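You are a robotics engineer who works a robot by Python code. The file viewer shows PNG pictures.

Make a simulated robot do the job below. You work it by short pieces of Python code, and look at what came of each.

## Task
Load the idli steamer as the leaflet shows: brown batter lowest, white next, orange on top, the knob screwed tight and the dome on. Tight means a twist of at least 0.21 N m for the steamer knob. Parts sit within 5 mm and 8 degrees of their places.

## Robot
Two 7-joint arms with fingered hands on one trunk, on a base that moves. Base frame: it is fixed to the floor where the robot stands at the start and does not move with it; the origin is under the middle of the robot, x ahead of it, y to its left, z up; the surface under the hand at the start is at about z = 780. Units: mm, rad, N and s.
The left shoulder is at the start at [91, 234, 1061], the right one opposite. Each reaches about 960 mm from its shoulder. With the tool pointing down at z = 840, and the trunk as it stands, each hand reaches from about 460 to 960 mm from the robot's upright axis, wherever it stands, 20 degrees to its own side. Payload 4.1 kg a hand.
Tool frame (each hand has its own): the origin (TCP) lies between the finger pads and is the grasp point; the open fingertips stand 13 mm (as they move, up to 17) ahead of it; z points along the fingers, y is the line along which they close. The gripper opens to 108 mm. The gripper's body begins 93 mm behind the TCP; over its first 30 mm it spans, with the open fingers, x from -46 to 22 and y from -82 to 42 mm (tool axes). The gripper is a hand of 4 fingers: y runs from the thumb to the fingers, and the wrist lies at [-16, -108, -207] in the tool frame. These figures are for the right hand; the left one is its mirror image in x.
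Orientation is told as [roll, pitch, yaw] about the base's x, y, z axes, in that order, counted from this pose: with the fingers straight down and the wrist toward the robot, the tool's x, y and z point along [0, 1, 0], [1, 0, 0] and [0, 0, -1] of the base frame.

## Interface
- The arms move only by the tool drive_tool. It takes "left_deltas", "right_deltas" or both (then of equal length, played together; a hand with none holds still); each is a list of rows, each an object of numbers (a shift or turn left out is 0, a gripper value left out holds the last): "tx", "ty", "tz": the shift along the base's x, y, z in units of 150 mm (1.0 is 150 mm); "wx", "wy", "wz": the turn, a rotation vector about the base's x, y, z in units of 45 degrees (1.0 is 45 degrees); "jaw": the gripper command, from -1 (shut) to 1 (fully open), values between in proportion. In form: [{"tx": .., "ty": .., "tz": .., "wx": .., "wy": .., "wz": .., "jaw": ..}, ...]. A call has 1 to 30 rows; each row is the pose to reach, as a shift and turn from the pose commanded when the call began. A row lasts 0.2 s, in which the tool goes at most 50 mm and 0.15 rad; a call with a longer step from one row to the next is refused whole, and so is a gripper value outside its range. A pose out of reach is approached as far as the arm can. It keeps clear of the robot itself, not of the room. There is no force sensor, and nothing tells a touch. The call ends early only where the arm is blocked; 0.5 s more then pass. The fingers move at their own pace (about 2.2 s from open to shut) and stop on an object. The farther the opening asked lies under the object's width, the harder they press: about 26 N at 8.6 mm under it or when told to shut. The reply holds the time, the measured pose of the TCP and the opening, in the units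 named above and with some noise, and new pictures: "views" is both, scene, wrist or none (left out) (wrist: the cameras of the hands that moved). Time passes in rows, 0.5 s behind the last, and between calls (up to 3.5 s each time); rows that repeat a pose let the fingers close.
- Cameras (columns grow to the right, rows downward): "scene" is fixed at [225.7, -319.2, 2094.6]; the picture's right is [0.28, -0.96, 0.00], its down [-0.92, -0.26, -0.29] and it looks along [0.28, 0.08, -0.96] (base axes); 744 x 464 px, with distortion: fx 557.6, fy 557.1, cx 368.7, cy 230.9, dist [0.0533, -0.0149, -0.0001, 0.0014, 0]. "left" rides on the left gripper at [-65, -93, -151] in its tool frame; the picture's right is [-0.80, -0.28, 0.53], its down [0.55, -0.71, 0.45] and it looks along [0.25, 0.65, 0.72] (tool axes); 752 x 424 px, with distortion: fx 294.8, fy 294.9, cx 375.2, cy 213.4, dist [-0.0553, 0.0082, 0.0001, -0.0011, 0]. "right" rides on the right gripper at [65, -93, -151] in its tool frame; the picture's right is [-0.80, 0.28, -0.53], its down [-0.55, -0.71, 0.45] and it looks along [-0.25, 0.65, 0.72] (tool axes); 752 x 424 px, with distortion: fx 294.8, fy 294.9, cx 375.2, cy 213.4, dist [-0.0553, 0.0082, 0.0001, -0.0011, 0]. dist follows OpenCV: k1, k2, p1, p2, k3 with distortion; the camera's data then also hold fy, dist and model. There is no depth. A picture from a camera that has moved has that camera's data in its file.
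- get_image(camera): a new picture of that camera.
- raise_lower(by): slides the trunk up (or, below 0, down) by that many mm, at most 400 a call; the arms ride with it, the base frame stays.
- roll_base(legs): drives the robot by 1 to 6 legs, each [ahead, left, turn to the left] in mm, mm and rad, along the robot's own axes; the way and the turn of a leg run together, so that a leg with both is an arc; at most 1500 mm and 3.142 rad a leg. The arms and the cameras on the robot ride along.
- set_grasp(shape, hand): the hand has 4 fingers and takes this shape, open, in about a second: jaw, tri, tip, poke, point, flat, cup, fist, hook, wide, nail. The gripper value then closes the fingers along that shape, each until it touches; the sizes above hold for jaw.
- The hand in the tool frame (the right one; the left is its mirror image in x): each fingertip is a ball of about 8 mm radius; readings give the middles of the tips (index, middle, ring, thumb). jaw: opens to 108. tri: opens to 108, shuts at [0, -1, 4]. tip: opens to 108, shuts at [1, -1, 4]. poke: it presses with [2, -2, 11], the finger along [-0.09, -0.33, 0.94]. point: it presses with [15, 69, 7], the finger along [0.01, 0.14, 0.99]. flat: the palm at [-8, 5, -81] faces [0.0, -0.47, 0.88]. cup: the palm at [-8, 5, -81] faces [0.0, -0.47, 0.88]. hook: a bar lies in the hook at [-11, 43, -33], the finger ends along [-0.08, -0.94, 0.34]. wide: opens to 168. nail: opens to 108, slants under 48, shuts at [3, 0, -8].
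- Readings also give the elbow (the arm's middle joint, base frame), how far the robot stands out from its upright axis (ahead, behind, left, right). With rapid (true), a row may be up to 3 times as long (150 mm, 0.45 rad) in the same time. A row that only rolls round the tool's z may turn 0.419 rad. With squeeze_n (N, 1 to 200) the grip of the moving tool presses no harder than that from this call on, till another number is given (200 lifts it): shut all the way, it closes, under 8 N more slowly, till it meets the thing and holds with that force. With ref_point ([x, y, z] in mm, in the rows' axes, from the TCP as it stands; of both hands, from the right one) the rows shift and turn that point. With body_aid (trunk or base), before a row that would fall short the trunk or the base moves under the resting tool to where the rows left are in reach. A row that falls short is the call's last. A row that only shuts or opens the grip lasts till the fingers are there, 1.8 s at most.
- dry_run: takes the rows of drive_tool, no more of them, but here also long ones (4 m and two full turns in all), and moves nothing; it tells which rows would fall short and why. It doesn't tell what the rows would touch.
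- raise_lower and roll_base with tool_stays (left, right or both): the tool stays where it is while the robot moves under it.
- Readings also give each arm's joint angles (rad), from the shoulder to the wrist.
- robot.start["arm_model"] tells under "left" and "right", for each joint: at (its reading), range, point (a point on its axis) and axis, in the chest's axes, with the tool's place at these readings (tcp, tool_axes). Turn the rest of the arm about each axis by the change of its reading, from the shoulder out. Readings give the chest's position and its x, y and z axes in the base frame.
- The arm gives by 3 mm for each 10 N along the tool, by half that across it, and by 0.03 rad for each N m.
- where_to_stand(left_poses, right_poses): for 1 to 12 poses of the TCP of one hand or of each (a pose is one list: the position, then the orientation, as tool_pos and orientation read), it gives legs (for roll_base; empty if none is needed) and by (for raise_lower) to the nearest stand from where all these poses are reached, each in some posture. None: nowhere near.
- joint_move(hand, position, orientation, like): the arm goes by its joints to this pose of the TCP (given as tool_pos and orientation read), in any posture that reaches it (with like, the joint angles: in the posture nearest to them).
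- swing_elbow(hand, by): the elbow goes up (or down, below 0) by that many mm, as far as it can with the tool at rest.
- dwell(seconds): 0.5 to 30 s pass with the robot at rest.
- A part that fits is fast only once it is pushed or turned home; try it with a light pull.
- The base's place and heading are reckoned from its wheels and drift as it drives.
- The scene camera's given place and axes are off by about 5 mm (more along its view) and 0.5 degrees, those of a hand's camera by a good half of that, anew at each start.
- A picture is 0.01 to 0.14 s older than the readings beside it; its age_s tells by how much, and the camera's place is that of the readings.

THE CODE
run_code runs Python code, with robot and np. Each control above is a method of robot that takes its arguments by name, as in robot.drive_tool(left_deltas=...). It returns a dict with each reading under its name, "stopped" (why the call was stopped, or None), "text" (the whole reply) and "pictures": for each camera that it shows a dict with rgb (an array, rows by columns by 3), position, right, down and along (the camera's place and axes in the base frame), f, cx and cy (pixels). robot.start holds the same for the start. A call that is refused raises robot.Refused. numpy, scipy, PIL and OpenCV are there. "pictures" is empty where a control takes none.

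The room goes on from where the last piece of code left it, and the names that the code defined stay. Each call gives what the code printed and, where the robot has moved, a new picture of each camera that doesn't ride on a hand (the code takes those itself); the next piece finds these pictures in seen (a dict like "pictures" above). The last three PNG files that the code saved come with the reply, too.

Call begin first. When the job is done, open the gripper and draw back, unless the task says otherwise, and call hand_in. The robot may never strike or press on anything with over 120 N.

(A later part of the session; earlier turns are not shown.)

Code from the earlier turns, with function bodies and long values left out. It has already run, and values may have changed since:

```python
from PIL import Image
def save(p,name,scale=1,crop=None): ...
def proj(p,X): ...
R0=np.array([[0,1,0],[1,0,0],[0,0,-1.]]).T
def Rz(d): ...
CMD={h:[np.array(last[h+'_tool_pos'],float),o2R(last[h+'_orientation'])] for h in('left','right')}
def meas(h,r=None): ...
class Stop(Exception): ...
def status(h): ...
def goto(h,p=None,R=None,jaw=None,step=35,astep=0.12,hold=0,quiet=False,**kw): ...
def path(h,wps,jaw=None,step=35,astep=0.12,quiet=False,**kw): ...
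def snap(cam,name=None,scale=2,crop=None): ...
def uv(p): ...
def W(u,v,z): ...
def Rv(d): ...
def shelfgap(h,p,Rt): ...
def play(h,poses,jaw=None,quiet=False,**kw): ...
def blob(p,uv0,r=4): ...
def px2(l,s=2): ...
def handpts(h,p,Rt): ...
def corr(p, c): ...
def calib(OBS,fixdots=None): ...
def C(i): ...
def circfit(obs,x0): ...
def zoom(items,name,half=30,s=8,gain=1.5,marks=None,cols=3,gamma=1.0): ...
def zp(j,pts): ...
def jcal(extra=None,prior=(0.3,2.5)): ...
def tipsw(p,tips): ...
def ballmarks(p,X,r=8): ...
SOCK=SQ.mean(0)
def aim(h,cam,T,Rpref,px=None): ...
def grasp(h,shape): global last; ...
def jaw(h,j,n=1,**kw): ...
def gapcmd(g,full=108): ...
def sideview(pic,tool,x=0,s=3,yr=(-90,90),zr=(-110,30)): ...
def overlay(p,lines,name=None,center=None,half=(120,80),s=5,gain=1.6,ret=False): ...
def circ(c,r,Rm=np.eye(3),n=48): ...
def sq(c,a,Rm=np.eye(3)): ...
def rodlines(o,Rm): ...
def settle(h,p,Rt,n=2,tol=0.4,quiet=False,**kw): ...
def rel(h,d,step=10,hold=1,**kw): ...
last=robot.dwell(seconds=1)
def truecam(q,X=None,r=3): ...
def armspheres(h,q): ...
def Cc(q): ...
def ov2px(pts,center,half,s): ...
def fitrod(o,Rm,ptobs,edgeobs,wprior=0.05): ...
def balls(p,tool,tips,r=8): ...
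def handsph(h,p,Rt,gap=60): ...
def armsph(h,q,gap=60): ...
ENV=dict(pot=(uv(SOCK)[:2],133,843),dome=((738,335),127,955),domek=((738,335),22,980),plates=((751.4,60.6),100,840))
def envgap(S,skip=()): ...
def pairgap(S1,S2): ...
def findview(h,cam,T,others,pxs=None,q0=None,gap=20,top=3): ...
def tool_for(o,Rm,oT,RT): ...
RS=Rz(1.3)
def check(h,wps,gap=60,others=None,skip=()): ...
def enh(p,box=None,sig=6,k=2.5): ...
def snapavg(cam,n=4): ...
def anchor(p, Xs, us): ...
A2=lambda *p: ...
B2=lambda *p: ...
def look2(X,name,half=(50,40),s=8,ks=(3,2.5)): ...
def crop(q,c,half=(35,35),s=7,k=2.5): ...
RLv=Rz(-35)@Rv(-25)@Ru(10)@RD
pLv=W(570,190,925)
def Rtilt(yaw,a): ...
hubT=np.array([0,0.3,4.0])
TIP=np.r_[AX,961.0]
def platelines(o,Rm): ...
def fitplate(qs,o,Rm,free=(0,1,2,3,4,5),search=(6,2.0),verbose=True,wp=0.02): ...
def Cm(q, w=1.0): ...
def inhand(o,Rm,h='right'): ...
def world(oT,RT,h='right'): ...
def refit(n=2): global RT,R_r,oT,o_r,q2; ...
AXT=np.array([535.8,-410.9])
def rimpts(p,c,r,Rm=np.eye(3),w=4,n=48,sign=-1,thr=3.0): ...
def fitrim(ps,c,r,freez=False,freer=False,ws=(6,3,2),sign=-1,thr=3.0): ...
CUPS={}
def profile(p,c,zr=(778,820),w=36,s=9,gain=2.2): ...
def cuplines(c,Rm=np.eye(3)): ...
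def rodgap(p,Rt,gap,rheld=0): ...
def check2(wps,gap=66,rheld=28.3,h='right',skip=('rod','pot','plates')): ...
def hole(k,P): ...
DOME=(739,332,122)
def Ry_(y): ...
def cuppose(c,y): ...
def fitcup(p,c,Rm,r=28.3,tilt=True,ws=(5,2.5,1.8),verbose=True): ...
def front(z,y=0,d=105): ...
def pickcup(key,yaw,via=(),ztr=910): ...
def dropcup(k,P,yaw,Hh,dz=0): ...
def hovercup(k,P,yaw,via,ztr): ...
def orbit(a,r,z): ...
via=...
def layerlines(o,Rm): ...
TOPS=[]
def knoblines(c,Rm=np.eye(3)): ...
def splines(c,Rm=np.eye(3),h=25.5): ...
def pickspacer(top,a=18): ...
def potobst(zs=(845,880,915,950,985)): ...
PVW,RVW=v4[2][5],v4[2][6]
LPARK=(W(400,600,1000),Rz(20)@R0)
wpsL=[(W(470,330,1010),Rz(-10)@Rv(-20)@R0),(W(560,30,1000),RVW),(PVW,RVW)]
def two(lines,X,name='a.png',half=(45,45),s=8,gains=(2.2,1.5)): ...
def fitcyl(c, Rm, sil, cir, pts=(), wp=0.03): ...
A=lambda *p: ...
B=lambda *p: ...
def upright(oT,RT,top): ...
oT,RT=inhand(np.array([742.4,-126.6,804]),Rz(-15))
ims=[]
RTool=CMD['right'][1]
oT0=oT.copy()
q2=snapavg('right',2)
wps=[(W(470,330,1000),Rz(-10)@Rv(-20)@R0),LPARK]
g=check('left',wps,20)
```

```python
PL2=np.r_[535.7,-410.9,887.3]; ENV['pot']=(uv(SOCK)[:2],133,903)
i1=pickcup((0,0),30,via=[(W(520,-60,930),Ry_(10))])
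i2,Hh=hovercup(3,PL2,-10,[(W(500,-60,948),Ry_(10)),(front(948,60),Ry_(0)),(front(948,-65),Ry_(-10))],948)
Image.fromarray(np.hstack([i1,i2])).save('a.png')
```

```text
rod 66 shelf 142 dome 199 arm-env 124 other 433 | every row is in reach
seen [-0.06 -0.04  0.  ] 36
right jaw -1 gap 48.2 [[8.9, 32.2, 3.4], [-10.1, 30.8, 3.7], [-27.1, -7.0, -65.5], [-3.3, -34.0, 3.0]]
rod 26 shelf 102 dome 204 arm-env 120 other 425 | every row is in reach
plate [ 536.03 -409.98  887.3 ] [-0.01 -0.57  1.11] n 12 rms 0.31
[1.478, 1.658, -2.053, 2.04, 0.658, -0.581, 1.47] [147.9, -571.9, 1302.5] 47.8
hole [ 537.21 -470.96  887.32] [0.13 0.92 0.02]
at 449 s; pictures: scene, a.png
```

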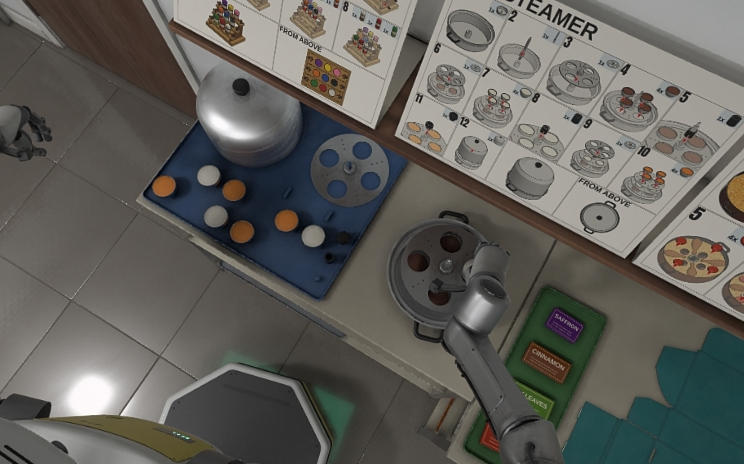

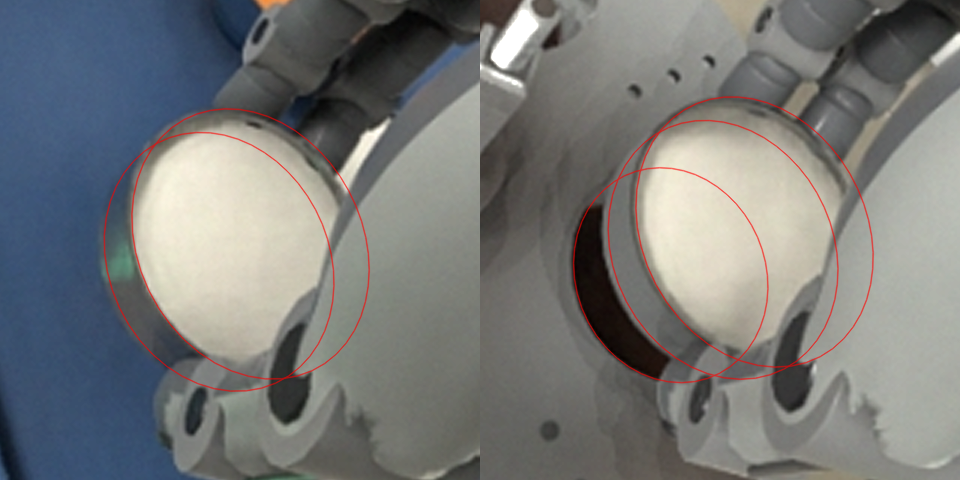

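```python
i3=dropcup(3,PL2,-10,Hh,dz=-1.8)
wps=[(front(950,-70,70),Ry_(-10)),(front(950,0,105),Ry_(-5))]
if check2(wps,68,0): path('right',wps,quiet=True)
def elbow(h,z):
    global last
    d=z-last[h+'_elbow'][2]
    if abs(d)>30: last=robot.swing_elbow(hand=h,by=float(d)); status(h)
    print(last[h+'_joint angles'],last[h+'_elbow'])
elbow('right',1170)
i1=pickcup((1,0),-5,via=[(W(520,-80,945),Ry_(0))])
i2,Hh=hovercup(1,PL2,1.3,[(W(580,-80,948),Ry_(0))],948)
Image.fromarray(np.hstack([i3,i1,i2])).save('a.png')
```

```text
right t=452 pos [ 537.3 -470.9  898.6] err [ 0.04 -0.15  1.4 ] rot err deg [-0.24 -0.02 -0.03] gap 47.3 stopped None
right jaw 0.24 gap 68.3 [[10.0, 41.6, 4.0], [-9.7, 40.7, 3.8], [-26.7, -7.2, -59.9], [-4.1, -42.6, 2.7]]
plate [ 535.97 -413.76  887.72] [4.32 0.12 1.13] n 12 rms 0.12
rod 20 shelf 118 dome 495 arm-env 160 other 691 | every row is in reach
right t=460 pos [ 432.2 -411.3  949.8] err [ 1.4 -0.4 -0.2] rot err deg [-0.13 -0.16 -0.27] gap 68.3 stopped None
[-0.115, 1.511, -0.127, 2.419, 0.782, -1.098, 1.087] [30.1, -601.8, 1168.5]
rod 24 shelf 199 dome 169 arm-env 74 other 377 | every row is in reach
seen [-0.49  0.13  0.  ] 35
right jaw -1 gap 48.2 [[10.0, 32.2, 3.5], [-9.4, 30.6, 4.7], [-26.3, -7.3, -64.9], [-2.6, -32.2, 2.8]]
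rod 18 shelf 130 dome 172 arm-env 74 other 371 | every row is in reach
plate [ 535.31 -412.63  887.3 ] [4.21 1.54 1.3 ] n 4 rms 0.12
[0.403, 1.222, -0.515, 2.197, 0.761, -1.243, 0.925] [147.6, -563.7, 1082.0] 47.8
hole [ 534.05 -351.81  891.78] [-0.27 -1.9   4.48]
at 473 s; pictures: scene, a.png
```

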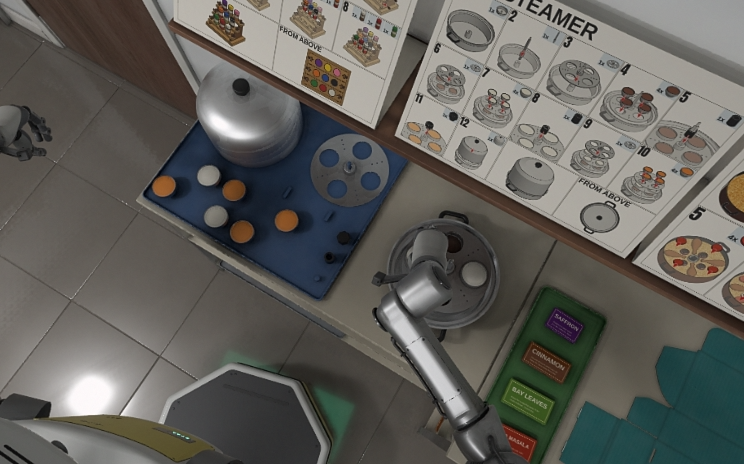

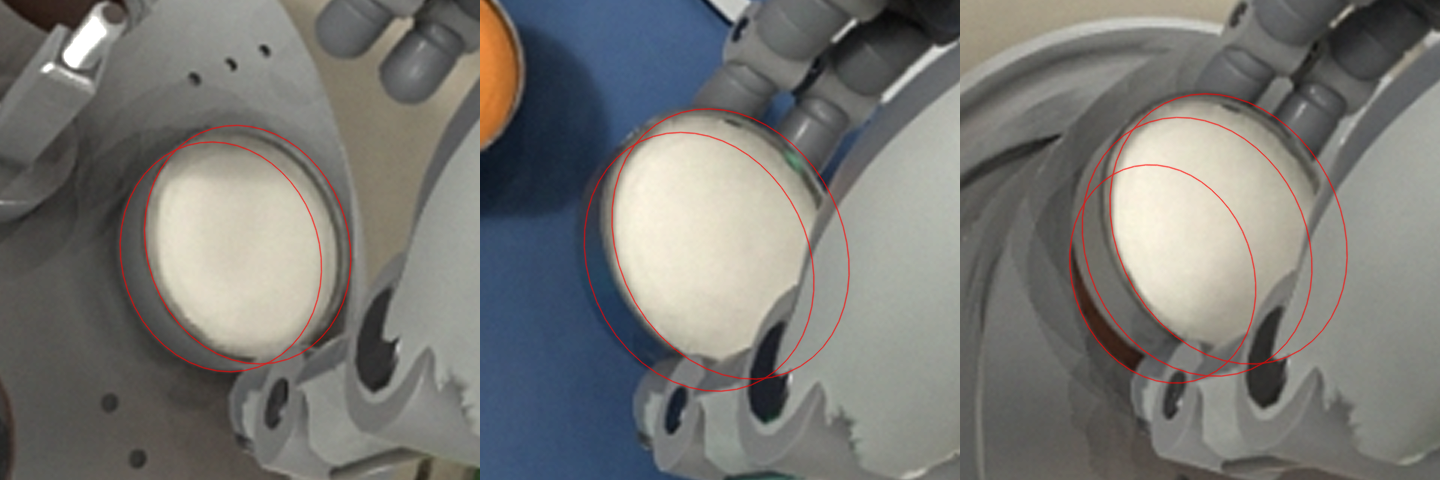

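```python
i3=dropcup(1,PL2,1.3,Hh+[0,-1.5,0],dz=1.0)
i1=pickcup((0,3),30,via=[(np.r_[AXT+[-10,130],948],Ry_(1.3)),(W(520,100,930),Ry_(20))])
i2,Hh=hovercup(2,PL2,-50,[(W(520,100,948),Ry_(10)),(front(948,90,85),Ry_(-35))],948)
Image.fromarray(np.hstack([i3,i1,i2])).save('a.png')
```

```text
right t=476 pos [ 534.1 -351.4  899.4] err [-0.02  0.39 -0.6 ] rot err deg [ 0.11  0.17 -0.1 ] gap 47.6 stopped None
right jaw 0.24 gap 68.9 [[8.9, 41.5, 4.4], [-10.1, 41.7, 3.6], [-26.9, -7.2, -60.7], [-4.1, -41.7, 3.0]]
plate [ 534.61 -410.09  888.13] [0.32 0.47 1.38] n 6 rms 0.15
rod 37 shelf 136 dome 72 arm-env 66 other 212 | every row is in reach
seen [-0.32 -1.46  0.  ] 27
right jaw -1 gap 48.1 [[10.4, 31.6, 4.0], [-8.3, 30.2, 4.0], [-27.0, -5.9, -68.6], [-3.3, -33.4, 2.8]]
rod 9 shelf 173 dome 77 arm-env 69 other 204 | every row is in reach
plate [ 535.72 -409.49  887.3 ] [ 0.52 -0.21  1.28] n 9 rms 0.11
[0.358, 1.192, -0.52, 2.304, 0.569, -1.827, 1.721] [142.7, -561.2, 1069.8] 48.5
hole [ 474.74 -410.85  887.08] [ 0.02  1.43 -0.22]
at 496 s; pictures: scene, a.png
```

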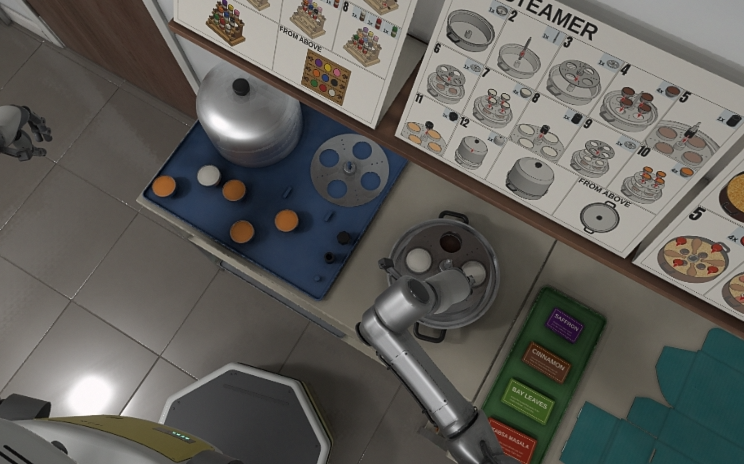

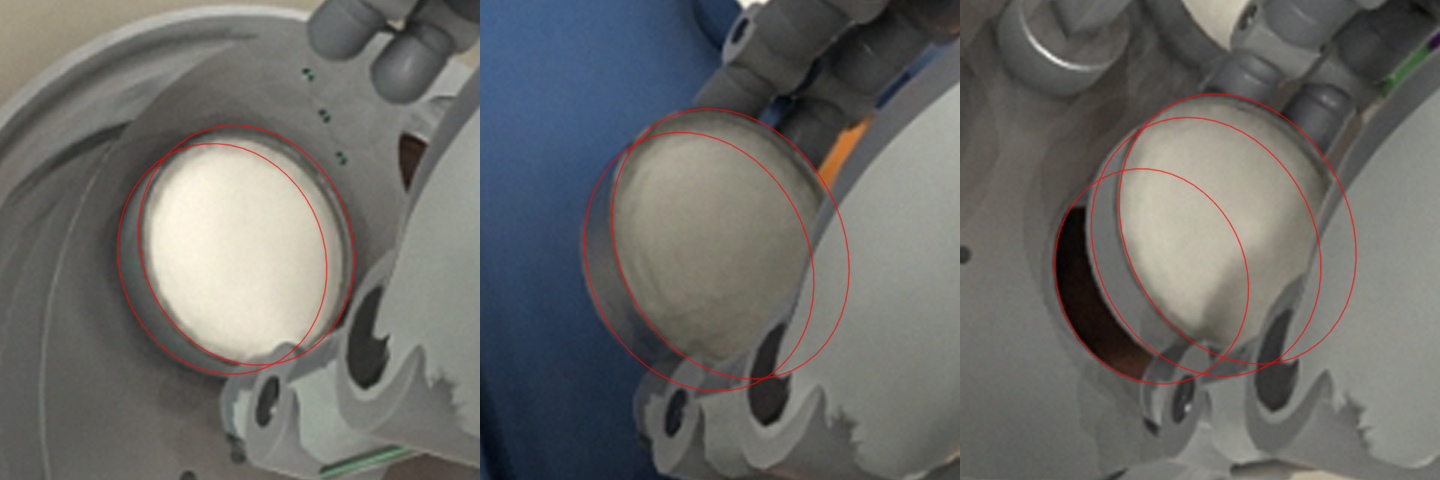

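```python
i3=dropcup(2,PL2,-50,Hh,dz=-1)
i1=pickcup((1,4),38,via=[(front(950,60,100),Ry_(-35)),(W(520,100,940),Ry_(15)),(W(510,290,905),Ry_(35))])
via=[(W(510,290,935),Ry_(30)),(W(560,50,948),Ry_(0)),(orbit(85,125,948),Ry_(-20)),(orbit(45,95,946),Ry_(-45))]
i2,Hh=hovercup(0,PL2,-48,via,942)
Image.fromarray(np.hstack([i3,i1,i2])).save('a.png')
```

```text
right t=499 pos [ 475.1 -410.2  898. ] err [-0.01  0.76  0.  ] rot err deg [-0.29 -0.02  0.27] gap 48.5 stopped None
right jaw 0.24 gap 68.5 [[8.5, 42.6, 3.6], [-9.5, 40.4, 3.3], [-26.9, -7.8, -59.8], [-4.4, -42.1, 3.5]]
plate [ 532.91 -409.78  887.96] [ 0.64 -2.76  1.  ] n 12 rms 0.15
rod 13 shelf 149 dome 0 arm-env 67 other 180 | every row is in reach
Traceback (most recent call last):
  File "code105", line 3, in <module>
    i1=pickcup((1,4),38,via=[(front(950,60,100),Ry_(-35)),(W(520,100,940),Ry_(15)),(W(510,290,905),Ry_(35))])
  File "code78", line 6, in pickcup
    if not check2(wps+[(pc,Rc_)],70,0): raise Stop('check')
                                        ^^^^^^^^^^^^^^^^^^^
Stop: check
at 503 s; pictures: scene
```

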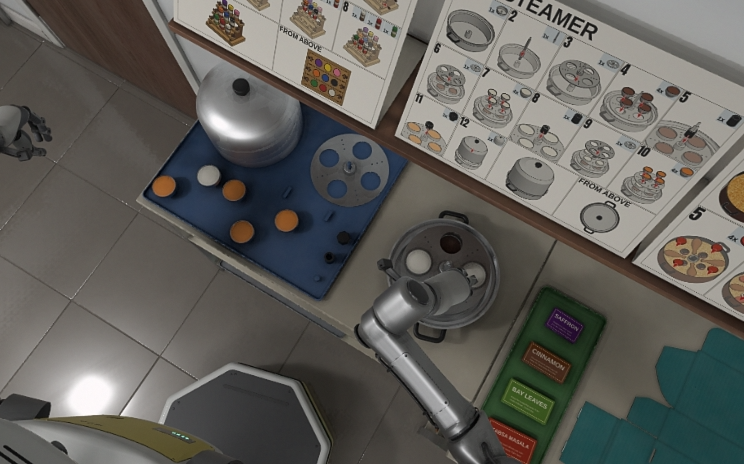

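```python
Image.fromarray(i3).save('a.png')
def cupclear(key,yaw,others,gap=70):
    pc,Rt=cuppose(CUPS[key],yaw); S=handsph('right',pc,Rt,gap)
    d=[max(np.hypot(uv(c)[0]-DOME[0],uv(c)[1]-DOME[1])-120,c[2]-960)-r for c,r in S]
    tips=[pc+Rt@np.array(t) for t in ([9.5,gap/2+7,4],[-9.5,gap/2+7,4],[-5,-gap/2-8,3],[-5,-gap/2-11,-5])]
    n=min(np.linalg.norm((t-CUPS[k])[:2])-28.3-9 for t in tips for k in others) if others else 99
    print(yaw,'dome %.0f (sphere %d) neighbours %.0f'%(min(d),np.argmin(d),n),np.round(d).astype(int))
for y in (30,38,45,52,-50,-60): cupclear((1,4),y,[(1,3),(0,5)],68)
```

```text
30 dome -3 (sphere 5) neighbours 13 [ 37  20   5  82  23  -3  82  73  10  41  58  82 152 125]
38 dome 3 (sphere 5) neighbours 7 [ 43  25   9  78  30   3  77  69  10  37  51  72 149 120]
45 dome 8 (sphere 5) neighbours 2 [ 48  30  12  74  37   8  72  64  11  33  44  63 145 115]
52 dome 13 (sphere 8) neighbours -2 [ 53  34  17  69  44  15  67  59  13  28  37  53 140 110]
-50 dome 1 (sphere 4) neighbours 17 [ 13  25  37  91   1  21  94  86  22  60  84 110 108 108]
-60 dome 7 (sphere 4) neighbours 10 [ 17  31  46  87   7  31  91  82  25  58  80 104  94  99]
at 503 s; pictures: a.png
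```

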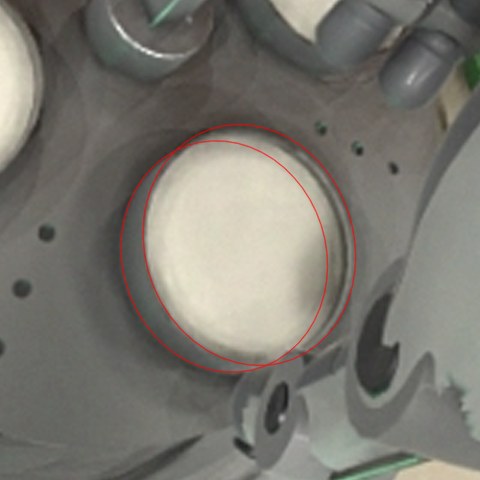

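```python
def handsph(h,p,Rt,gap=60):
    sg=1 if h=='right' else -1; y=gap/2+8
    c=[([9,y,3],11),([-10,y,3],11),([-28,22,-42],13),([-2,-y,2],11),([8,y+12,-35],15),([-10,y+12,-35],15),([-5,-y-6,-25],14),([-5,-45,-60],20),([-12,15,-95],36),([-12,-35,-115],40),([-16,-65,-150],45),([-16,-108,-207],58),([65,-93,-151],24),([30,-80,-150],18)]
    return [(p+Rt@(np.array(a,float)*[sg,1,1]),r) for a,r in c]
i1=pickcup((1,4),38,via=[(front(950,60,100),Ry_(-35)),(W(520,100,940),Ry_(15)),(W(510,290,905),Ry_(35))])
via=[(W(510,290,935),Ry_(30)),(W(560,50,948),Ry_(0)),(orbit(85,125,948),Ry_(-20)),(orbit(45,95,946),Ry_(-45))]
i2,Hh=hovercup(0,PL2,-48,via,942)
Image.fromarray(np.hstack([i1,i2])).save('a.png')
```

```text
rod 13 shelf 149 dome 8 arm-env 67 other 180 | every row is in reach
seen [-1.78  0.68  0.  ] 30
right jaw -1 gap 49.2 [[9.2, 30.4, 4.0], [-8.8, 32.4, 3.5], [-27.0, -8.0, -65.2], [-3.1, -33.7, 3.1]]
rod 15 shelf 53 dome 9 arm-env 69 other 167 | every row is in reach
plate [ 532.96 -409.42  887.3 ] [ 0.89 -1.71  1.16] n 6 rms 0.08
[0.586, 0.965, -0.548, 1.902, 0.489, -1.765, 1.471] [227.7, -503.4, 1032.6] 48.3
hole [ 593.92 -408.18  889.12] [-2.76  1.34  1.82]
at 522 s; pictures: scene, a.png
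```

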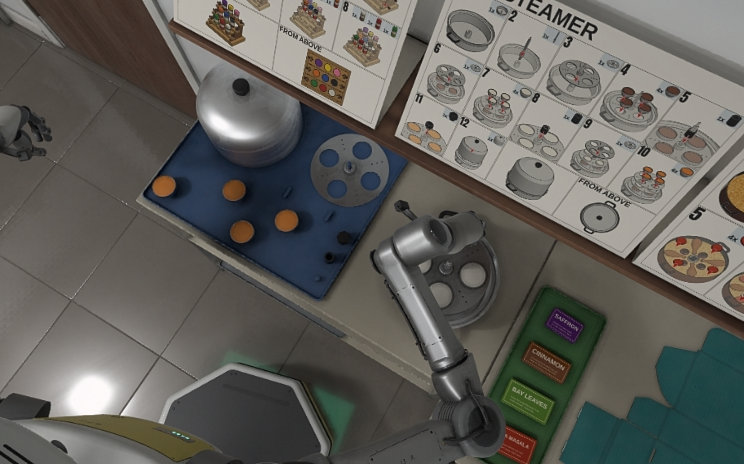

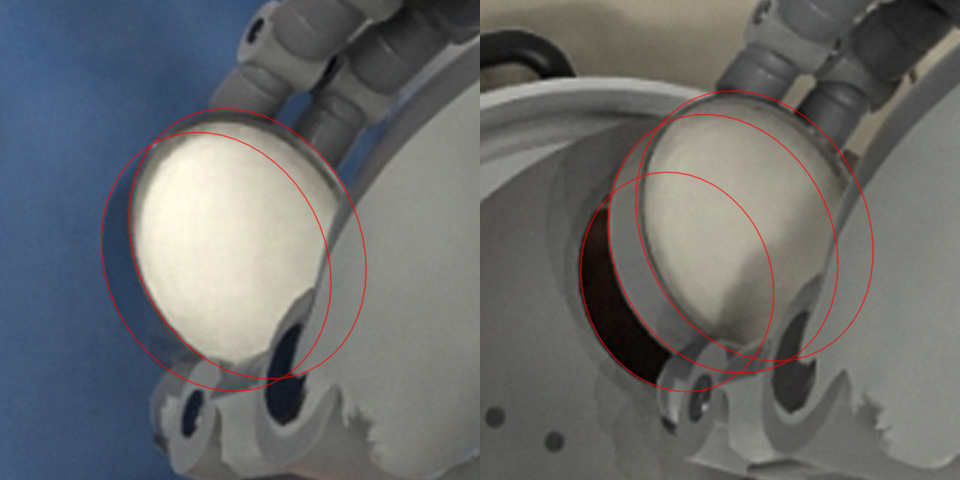

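```python
i3=dropcup(0,PL2,-48,Hh,dz=1.0)
wps=[(orbit(45,95,950),Ry_(-45)),(orbit(90,120,960),Ry_(-25)),(orbit(160,125,975),Ry_(-15)),(orbit(225,115,965),Ry_(-10))]
if check2(wps,68,0): path('right',wps+[wps[-1]]*2,step=28,astep=0.1)
q=snapavg('right',2); o,Rm=fitplate([Cm(q,0.5)],PL2,RS)
overlay(Cm(q,0.5),layerlines(o,Rm),'b.png',half=(150,120),s=3.5,gain=1.4); Image.fromarray(i3).save('a.png')
```

```text
right t=524 pos [ 594.8 -409.   899.6] err [-0.32 -0.75 -0.4 ] rot err deg [-0.17 -0.23  0.1 ] gap 48.5 stopped None
right jaw 0.24 gap 66.7 [[8.6, 40.4, 4.0], [-8.7, 41.6, 4.0], [-27.4, -8.1, -59.8], [-3.6, -42.4, 2.2]]
plate [ 536.8  -408.99  887.67] [-0.12  0.03  1.74] n 8 rms 0.06
rod 24 shelf 60 dome 283 arm-env 115 other 536 | right hand would fall short: row 3 (row 3: joint 4, 6 at its end (1 is at the shoulder); short by 11.0 mm and 0.017 rad; another posture of the arm reaches the last pose; with body_aid the robot looks for a place from which the rows are in reach)
plate [ 536.79 -409.03  887.58] [-0.18  0.02  1.72] n 8 rms 0.06
at 527 s; pictures: scene, b.png, a.png
```

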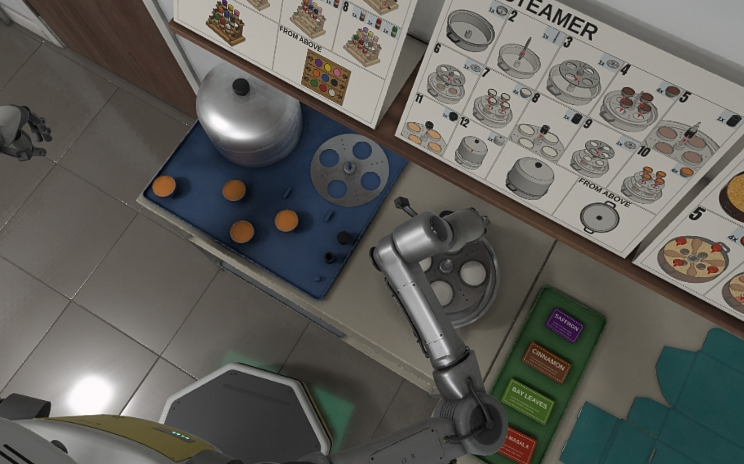

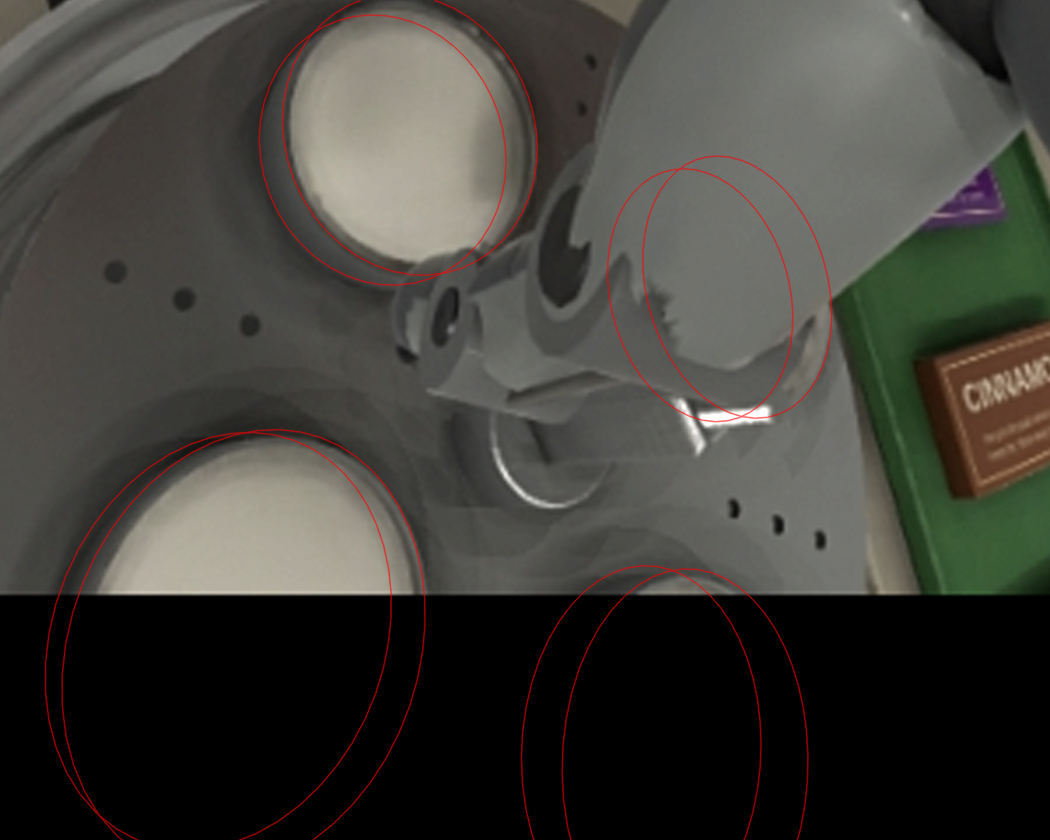

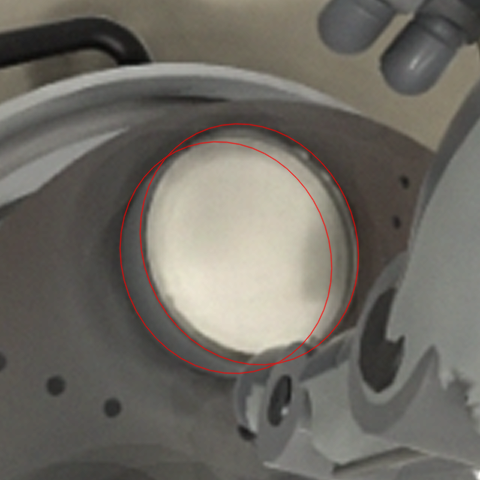

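```python
wps=[(orbit(45,95,950),Ry_(-45)),(orbit(90,90,985),Ry_(-15)),(orbit(180,20,1000),Ry_(-5)),(orbit(-100,105,975),Ry_(0))]
if check2(wps,68,0): path('right',wps+[wps[-1]]*2,step=28,astep=0.1)
q=snapavg('right',2); o,Rm=fitplate([Cm(q,0.5)],PL2,RS)
overlay(Cm(q,0.5),layerlines(o,Rm),'b.png',half=(150,120),s=3.5,gain=1.4);
```

```text
rod 24 shelf 60 dome 283 arm-env 115 other 557 | every row is in reach
right t=532 pos [ 517.9 -514.6  974.3] err [ 0.33 -0.3  -0.7 ] rot err deg [0.29 0.   0.06] gap 66.0 stopped None
plate [ 536.14 -410.43  887.25] [ 0.02 -0.19  1.76] n 12 rms 0.16
at 532 s; pictures: scene, b.png
```

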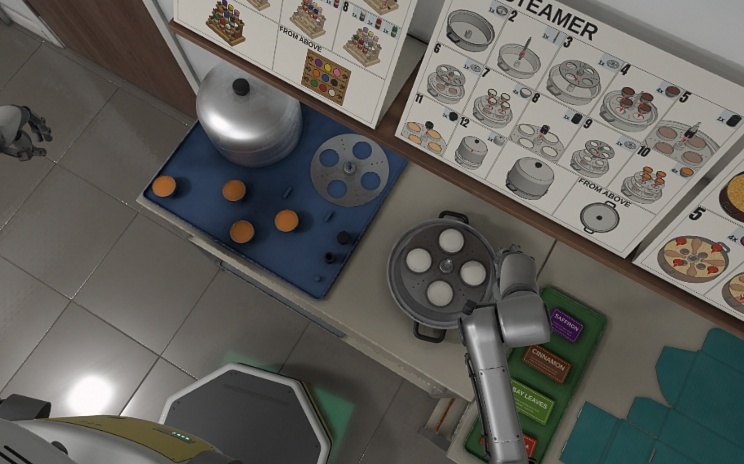

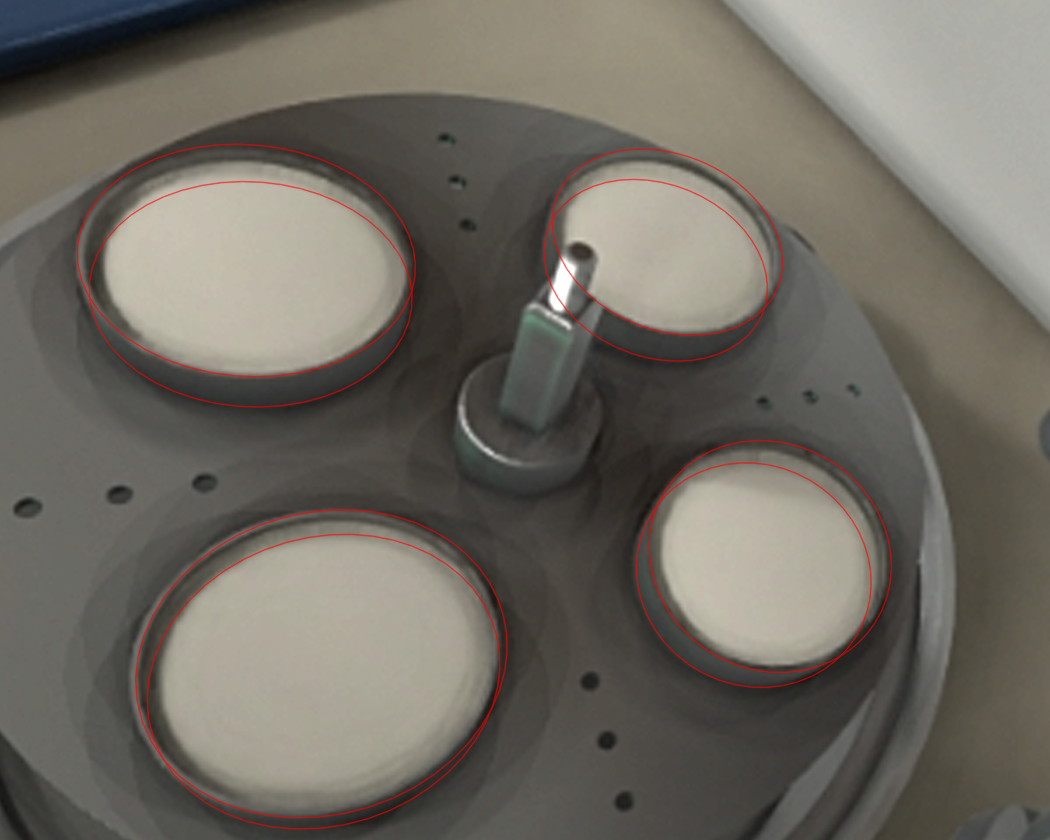

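```python
qtip=q
wps=[(np.r_[AXT+[0,-30],1000],Ry_(-5)),(W(570,-120,985),Ry_(-10))]
if check2(wps,68,0): path('right',wps[:1]+wps[:1],quiet=True); qtip2=snapavg('right',2); path('right',wps[1:],quiet=True)
goto('right',W(530,-30,900),Ry_(-15),quiet=True)
p,Rt,im=pickspacer(TOPS[1],a=5); Image.fromarray(im).save('b.png')
zoom([(x,proj(Cm(x),TIP)) for x in (qtip,qtip2)],'a.png',25,8,1.6,marks=[proj(Cm(x,0.7),[np.r_[AXT,961]]) for x in (qtip,qtip2)])
```

```text
rod 33 shelf 101 dome 318 arm-env 146 other 518 | every row is in reach
rod 189 shelf 221 dome 250 arm-env 89 other 428 | every row is in reach
35.7 [0.52, 0.716, -0.932, 2.203, 0.213, -1.66, 1.473]
at 539 s; pictures: scene, b.png, a.png
```

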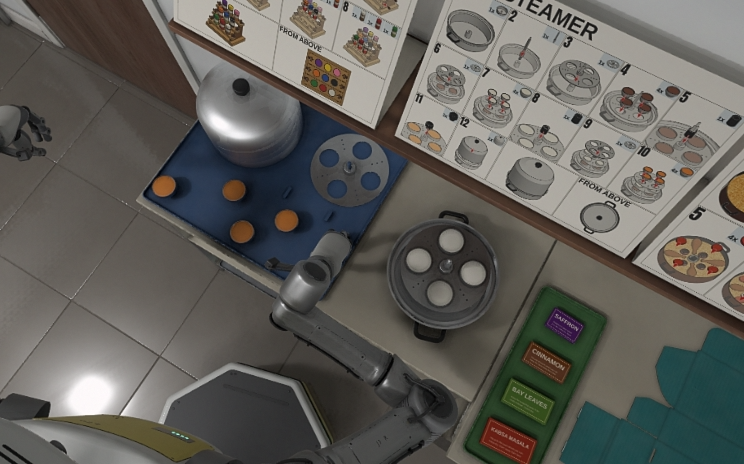

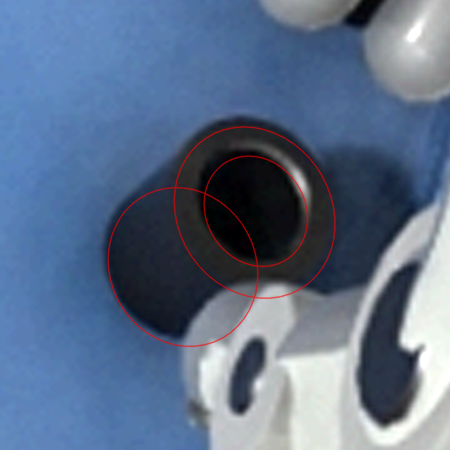

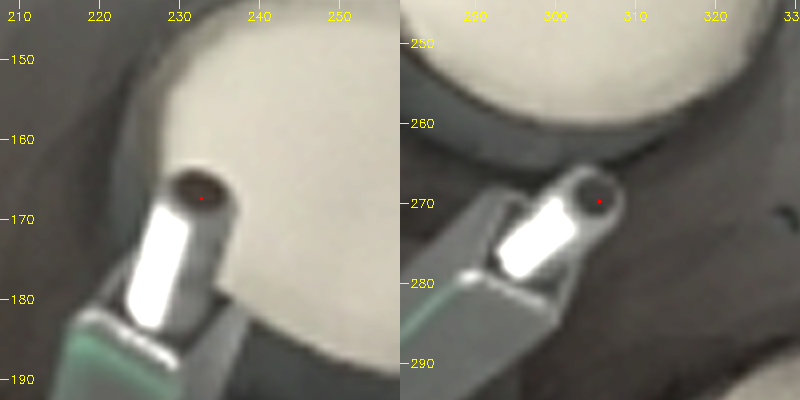

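```python
AXT=np.array([536.1,-410.6]); RODO=np.r_[AXT,961-175.5]
off=W(1.0,0.8,0); top=TOPS[1]+off
goto('right',p+off,Rt,step=7,hold=1)
jaw('right',-1,3,squeeze_n=10)
oT,RT=inhand(top,np.eye(3))
rel('right',[0,0,40],step=8,hold=1)
qc=snap('right'); overlay(Cm(qc),splines(*world(oT,RT)),'b.png',half=(45,45),s=5,gain=3)
if not 13<last['right_finger_gap']<22: raise Stop('gap')
p1,R1_=tool_for(np.r_[AXT,961+25.5+8],Rz(10),oT,RT)
wps=[(W(540,-50,950),CMD['right'][1]),(W(590,-150,1000),R1_),(p1+[0,0,8],R1_),(p1,R1_)]
if not check2(wps,24,0): raise Stop('check')
path('right',wps+[wps[-1]],step=28)
g=check('left',wpsL,20,potobst())
if min(g)>15: path('left',wpsL+[wpsL[-1]])
q2,q3=two(splines(*world(oT,RT))+rodlines(RODO,RS),np.r_[AXT,970])
```

```text
right t=540 pos [ 506.  -145.4  804.9] err [-0.51  0.48  0.42] rot err deg [-0.25  0.01 -0.18] gap 36.1 stopped None
right jaw -1 gap 15.5 [[10.0, 12.6, 3.5], [-10.4, 11.9, 4.3], [-27.8, -8.0, -65.2], [-1.0, -17.6, 3.2]]
right t=544 pos [ 506.1 -145.5  843.3] err [-0.41  0.38 -1.18] rot err deg [-0.17 -0.13 -0.01] gap 15.2 stopped None
rod 18 shelf 108 dome 254 arm-env 94 other 441 | every row is in reach
right t=548 pos [ 537.2 -411.6  990.1] err [ 0.53 -0.6   0.62] rot err deg [-0.25 -0.04 -0.27] gap 14.1 stopped None
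env gap 61 pot, other arm 39 | every row is in reach
left t=554 pos [ 594.8 -261.5  984.3] err [-1.26  0.53 -0.95] rot err deg [-0.04 -0.04  0.17] gap 15.4 stopped None
at 554 s; pictures: scene, b.png, a.png
```

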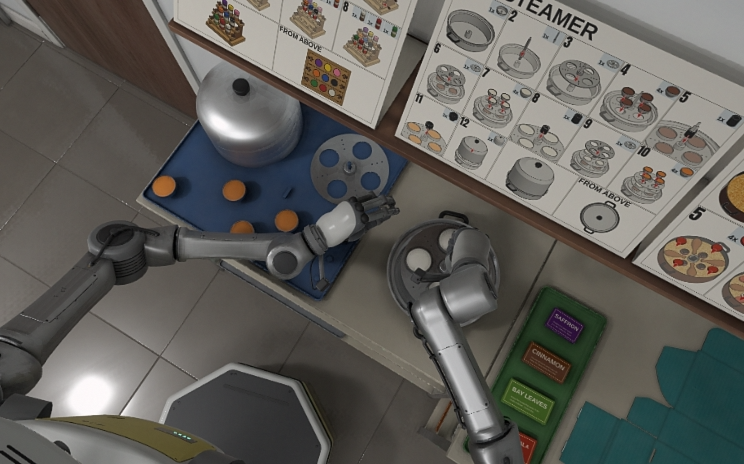

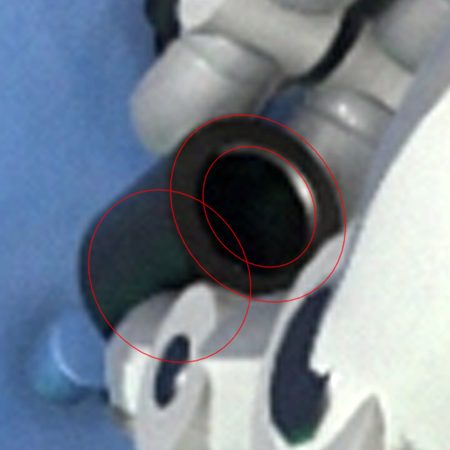

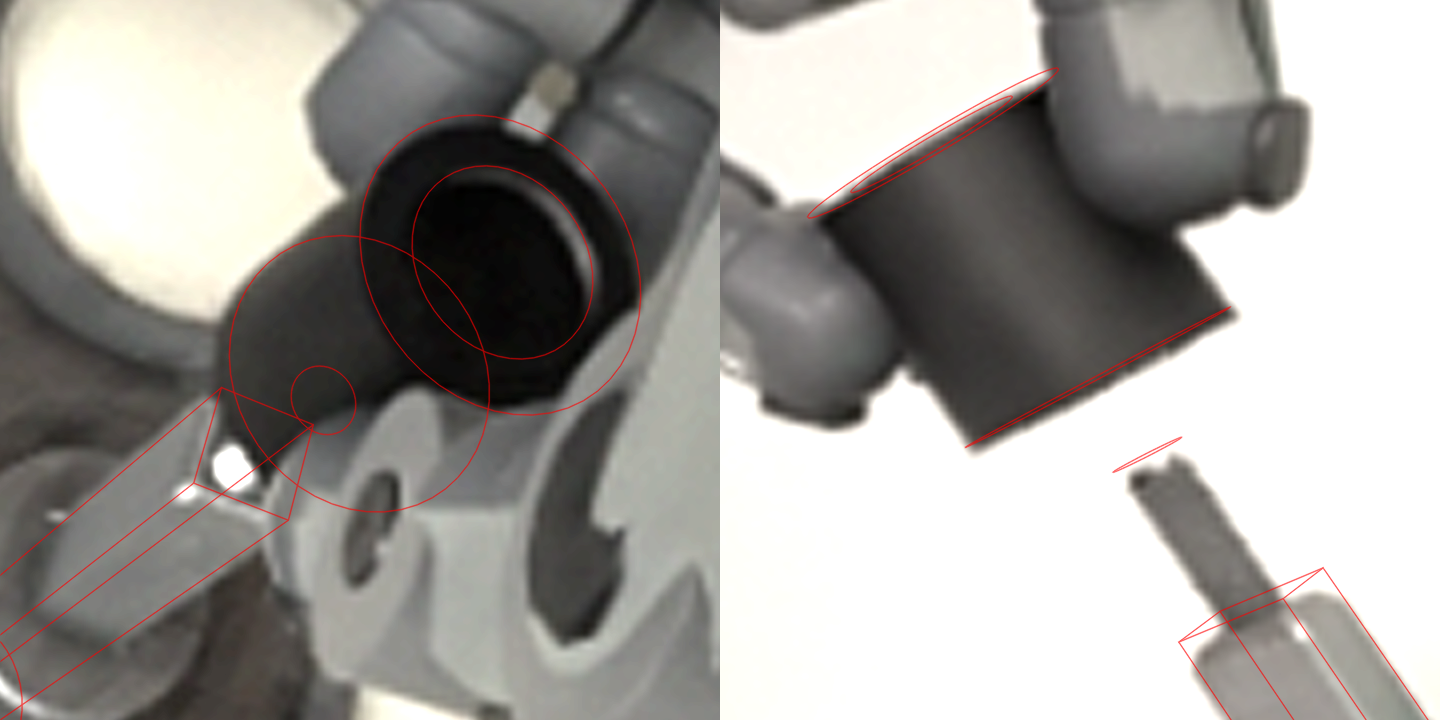

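```python
rel('right',[0,-0.6,-20],step=4,hold=0,quiet=True)
rel('right',[0,0,-24],step=3,hold=1)
q2,q3=two(splines(*world(oT,RT)),np.r_[AXT,940],s=6)
```

```text
right t=559 pos [ 536.9 -411.8  944.2] err [ 0.23 -0.2  -1.28] rot err deg [-0.14 -0.1  -0.27] gap 15.2 stopped None
at 559 s; pictures: scene, a.png
```

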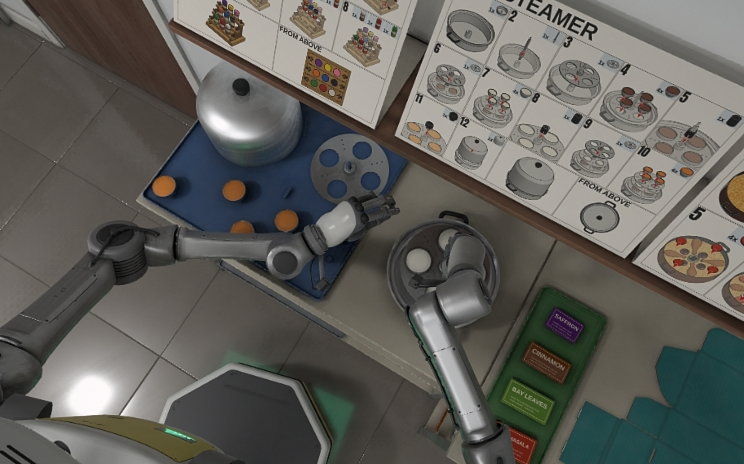

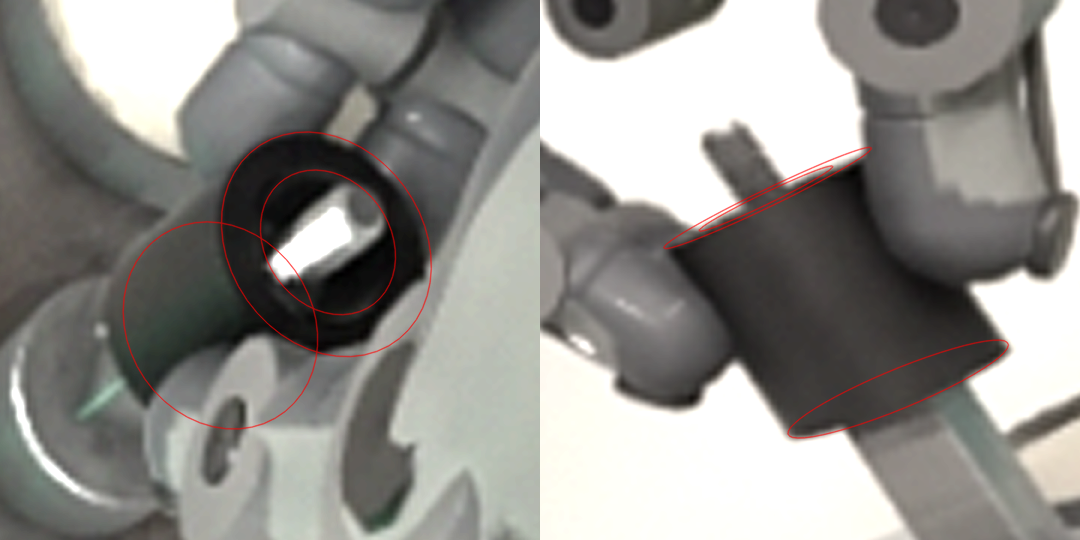

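```python
rel('right',[0,0,-18],step=5,hold=0,quiet=True); rel('right',[0,0,-5],step=2.5,hold=1)
jaw('right',gapcmd(44),2)
rel('right',[0,0,14],step=8,quiet=True,hold=0); rel('right',[0,-45,40],step=15,hold=2)
q2,q3=two(splines(np.r_[AXT,927.5]),np.r_[AXT,925],s=7)
```

```text
right t=561 pos [ 536.5 -411.5  921.9] err [-0.17  0.1  -0.58] rot err deg [-0.14 -0.1  -0.27] gap 15.3 stopped None
right jaw -0.19 gap 43.5 [[9.9, 28.6, 4.0], [-8.8, 29.6, 5.1], [-26.8, -7.5, -59.8], [-2.0, -30.0, 3.2]]
right t=565 pos [ 536.4 -458.2  975.2] err [-0.27 -1.6  -1.28] rot err deg [-0.14 -0.1  -0.21] gap 43.5 stopped None
at 565 s; pictures: scene, a.png
```

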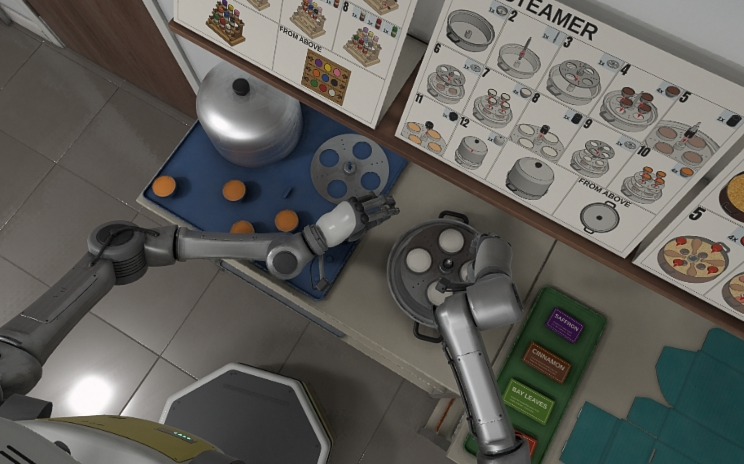

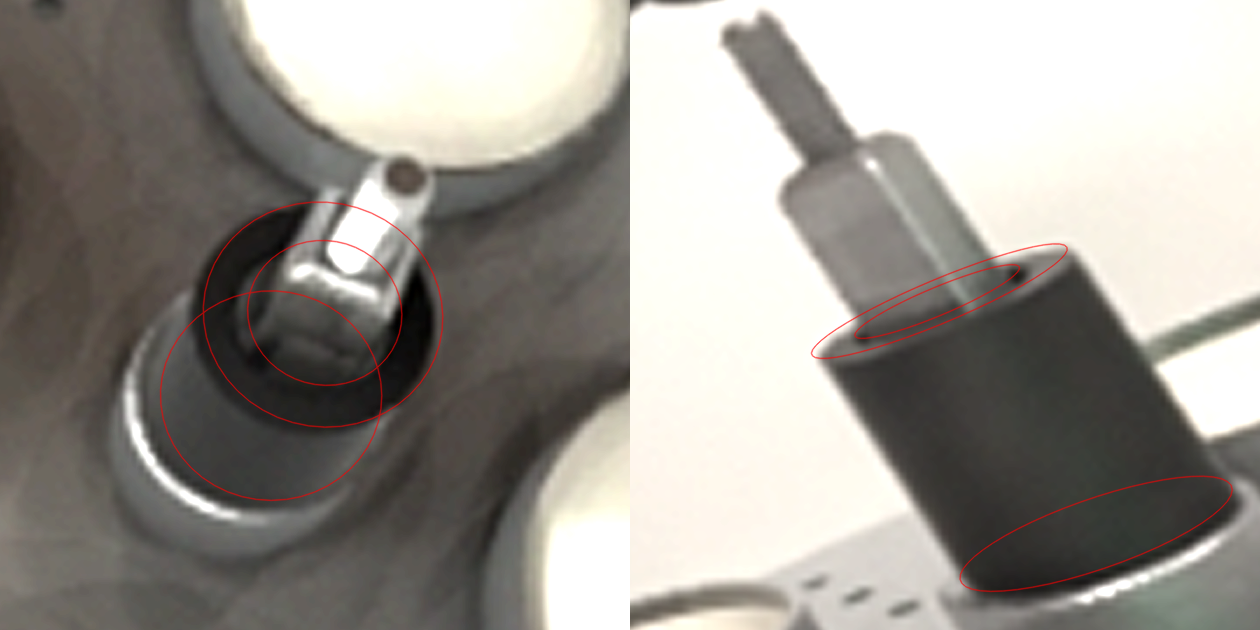

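```python
wps=[(W(560,30,1000),RVW),(W(540,170,960),RLv),(pLv+W(-15,15,0),RLv)]
g=check('left',wps,20)
if min(g)>15: path('left',wps+[wps[-1]])
RPk=Rtilt(-15,0); ZPL=785.6
pk=np.array([742.4,-126.6,ZPL+10.5])-RPk@hubT
wps=[(np.r_[AXT+[0,-45],998],Rtilt(-5,5)),(W(610,-120,1000),RPk),(pk+W(-70,-10,110),RPk),(pk+[0,0,55],RPk),(pk+[0,0,30],RPk)]
if check2(wps+[(pk,RPk)],50,0): path('right',wps+[wps[-1]]*2,jaw=gapcmd(43))
q2=snapavg('right',2); q3=snapavg('left',2)
o_r,R_r=fitplate([Cm(q2,0.7)],np.array([742.4,-126.6,ZPL]),Rz(-15)); o_l,_=fitplate([Cm(q3,0.7)],o_r,R_r)
ln=platelines(o_r,R_r)[1:4]+[circ(np.r_[o_r[:2],827],4)]
Image.fromarray(np.hstack([overlay(Cm(q,0.7),ln,half=(40,40),s=8,gain=1.4) for q in (q2,q3)])).save('a.png')
```

```text
env gap 66 box1, other arm 181 | every row is in reach
left t=568 pos [588.7  62.1 926.6] err [0.26 0.54 1.6 ] rot err deg [ 0.21 -0.13  0.02] gap 15.4 stopped None
rod 29 shelf 76 dome 75 arm-env 67 other 62 | every row is in reach
right t=573 pos [ 742.6 -126.4  830.7] err [0.49 0.12 0.6 ] rot err deg [ 0.17 -0.04 -0.13] gap 42.9 stopped None
plate [ 742.16 -126.09  786.89] [ -1.41  -1.11 -14.96] n 10 rms 0.22
plate [ 742.48 -128.71  786.5 ] [ -0.17  -0.64 -14.95] n 10 rms 0.18
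at 573 s; pictures: scene, a.png
```

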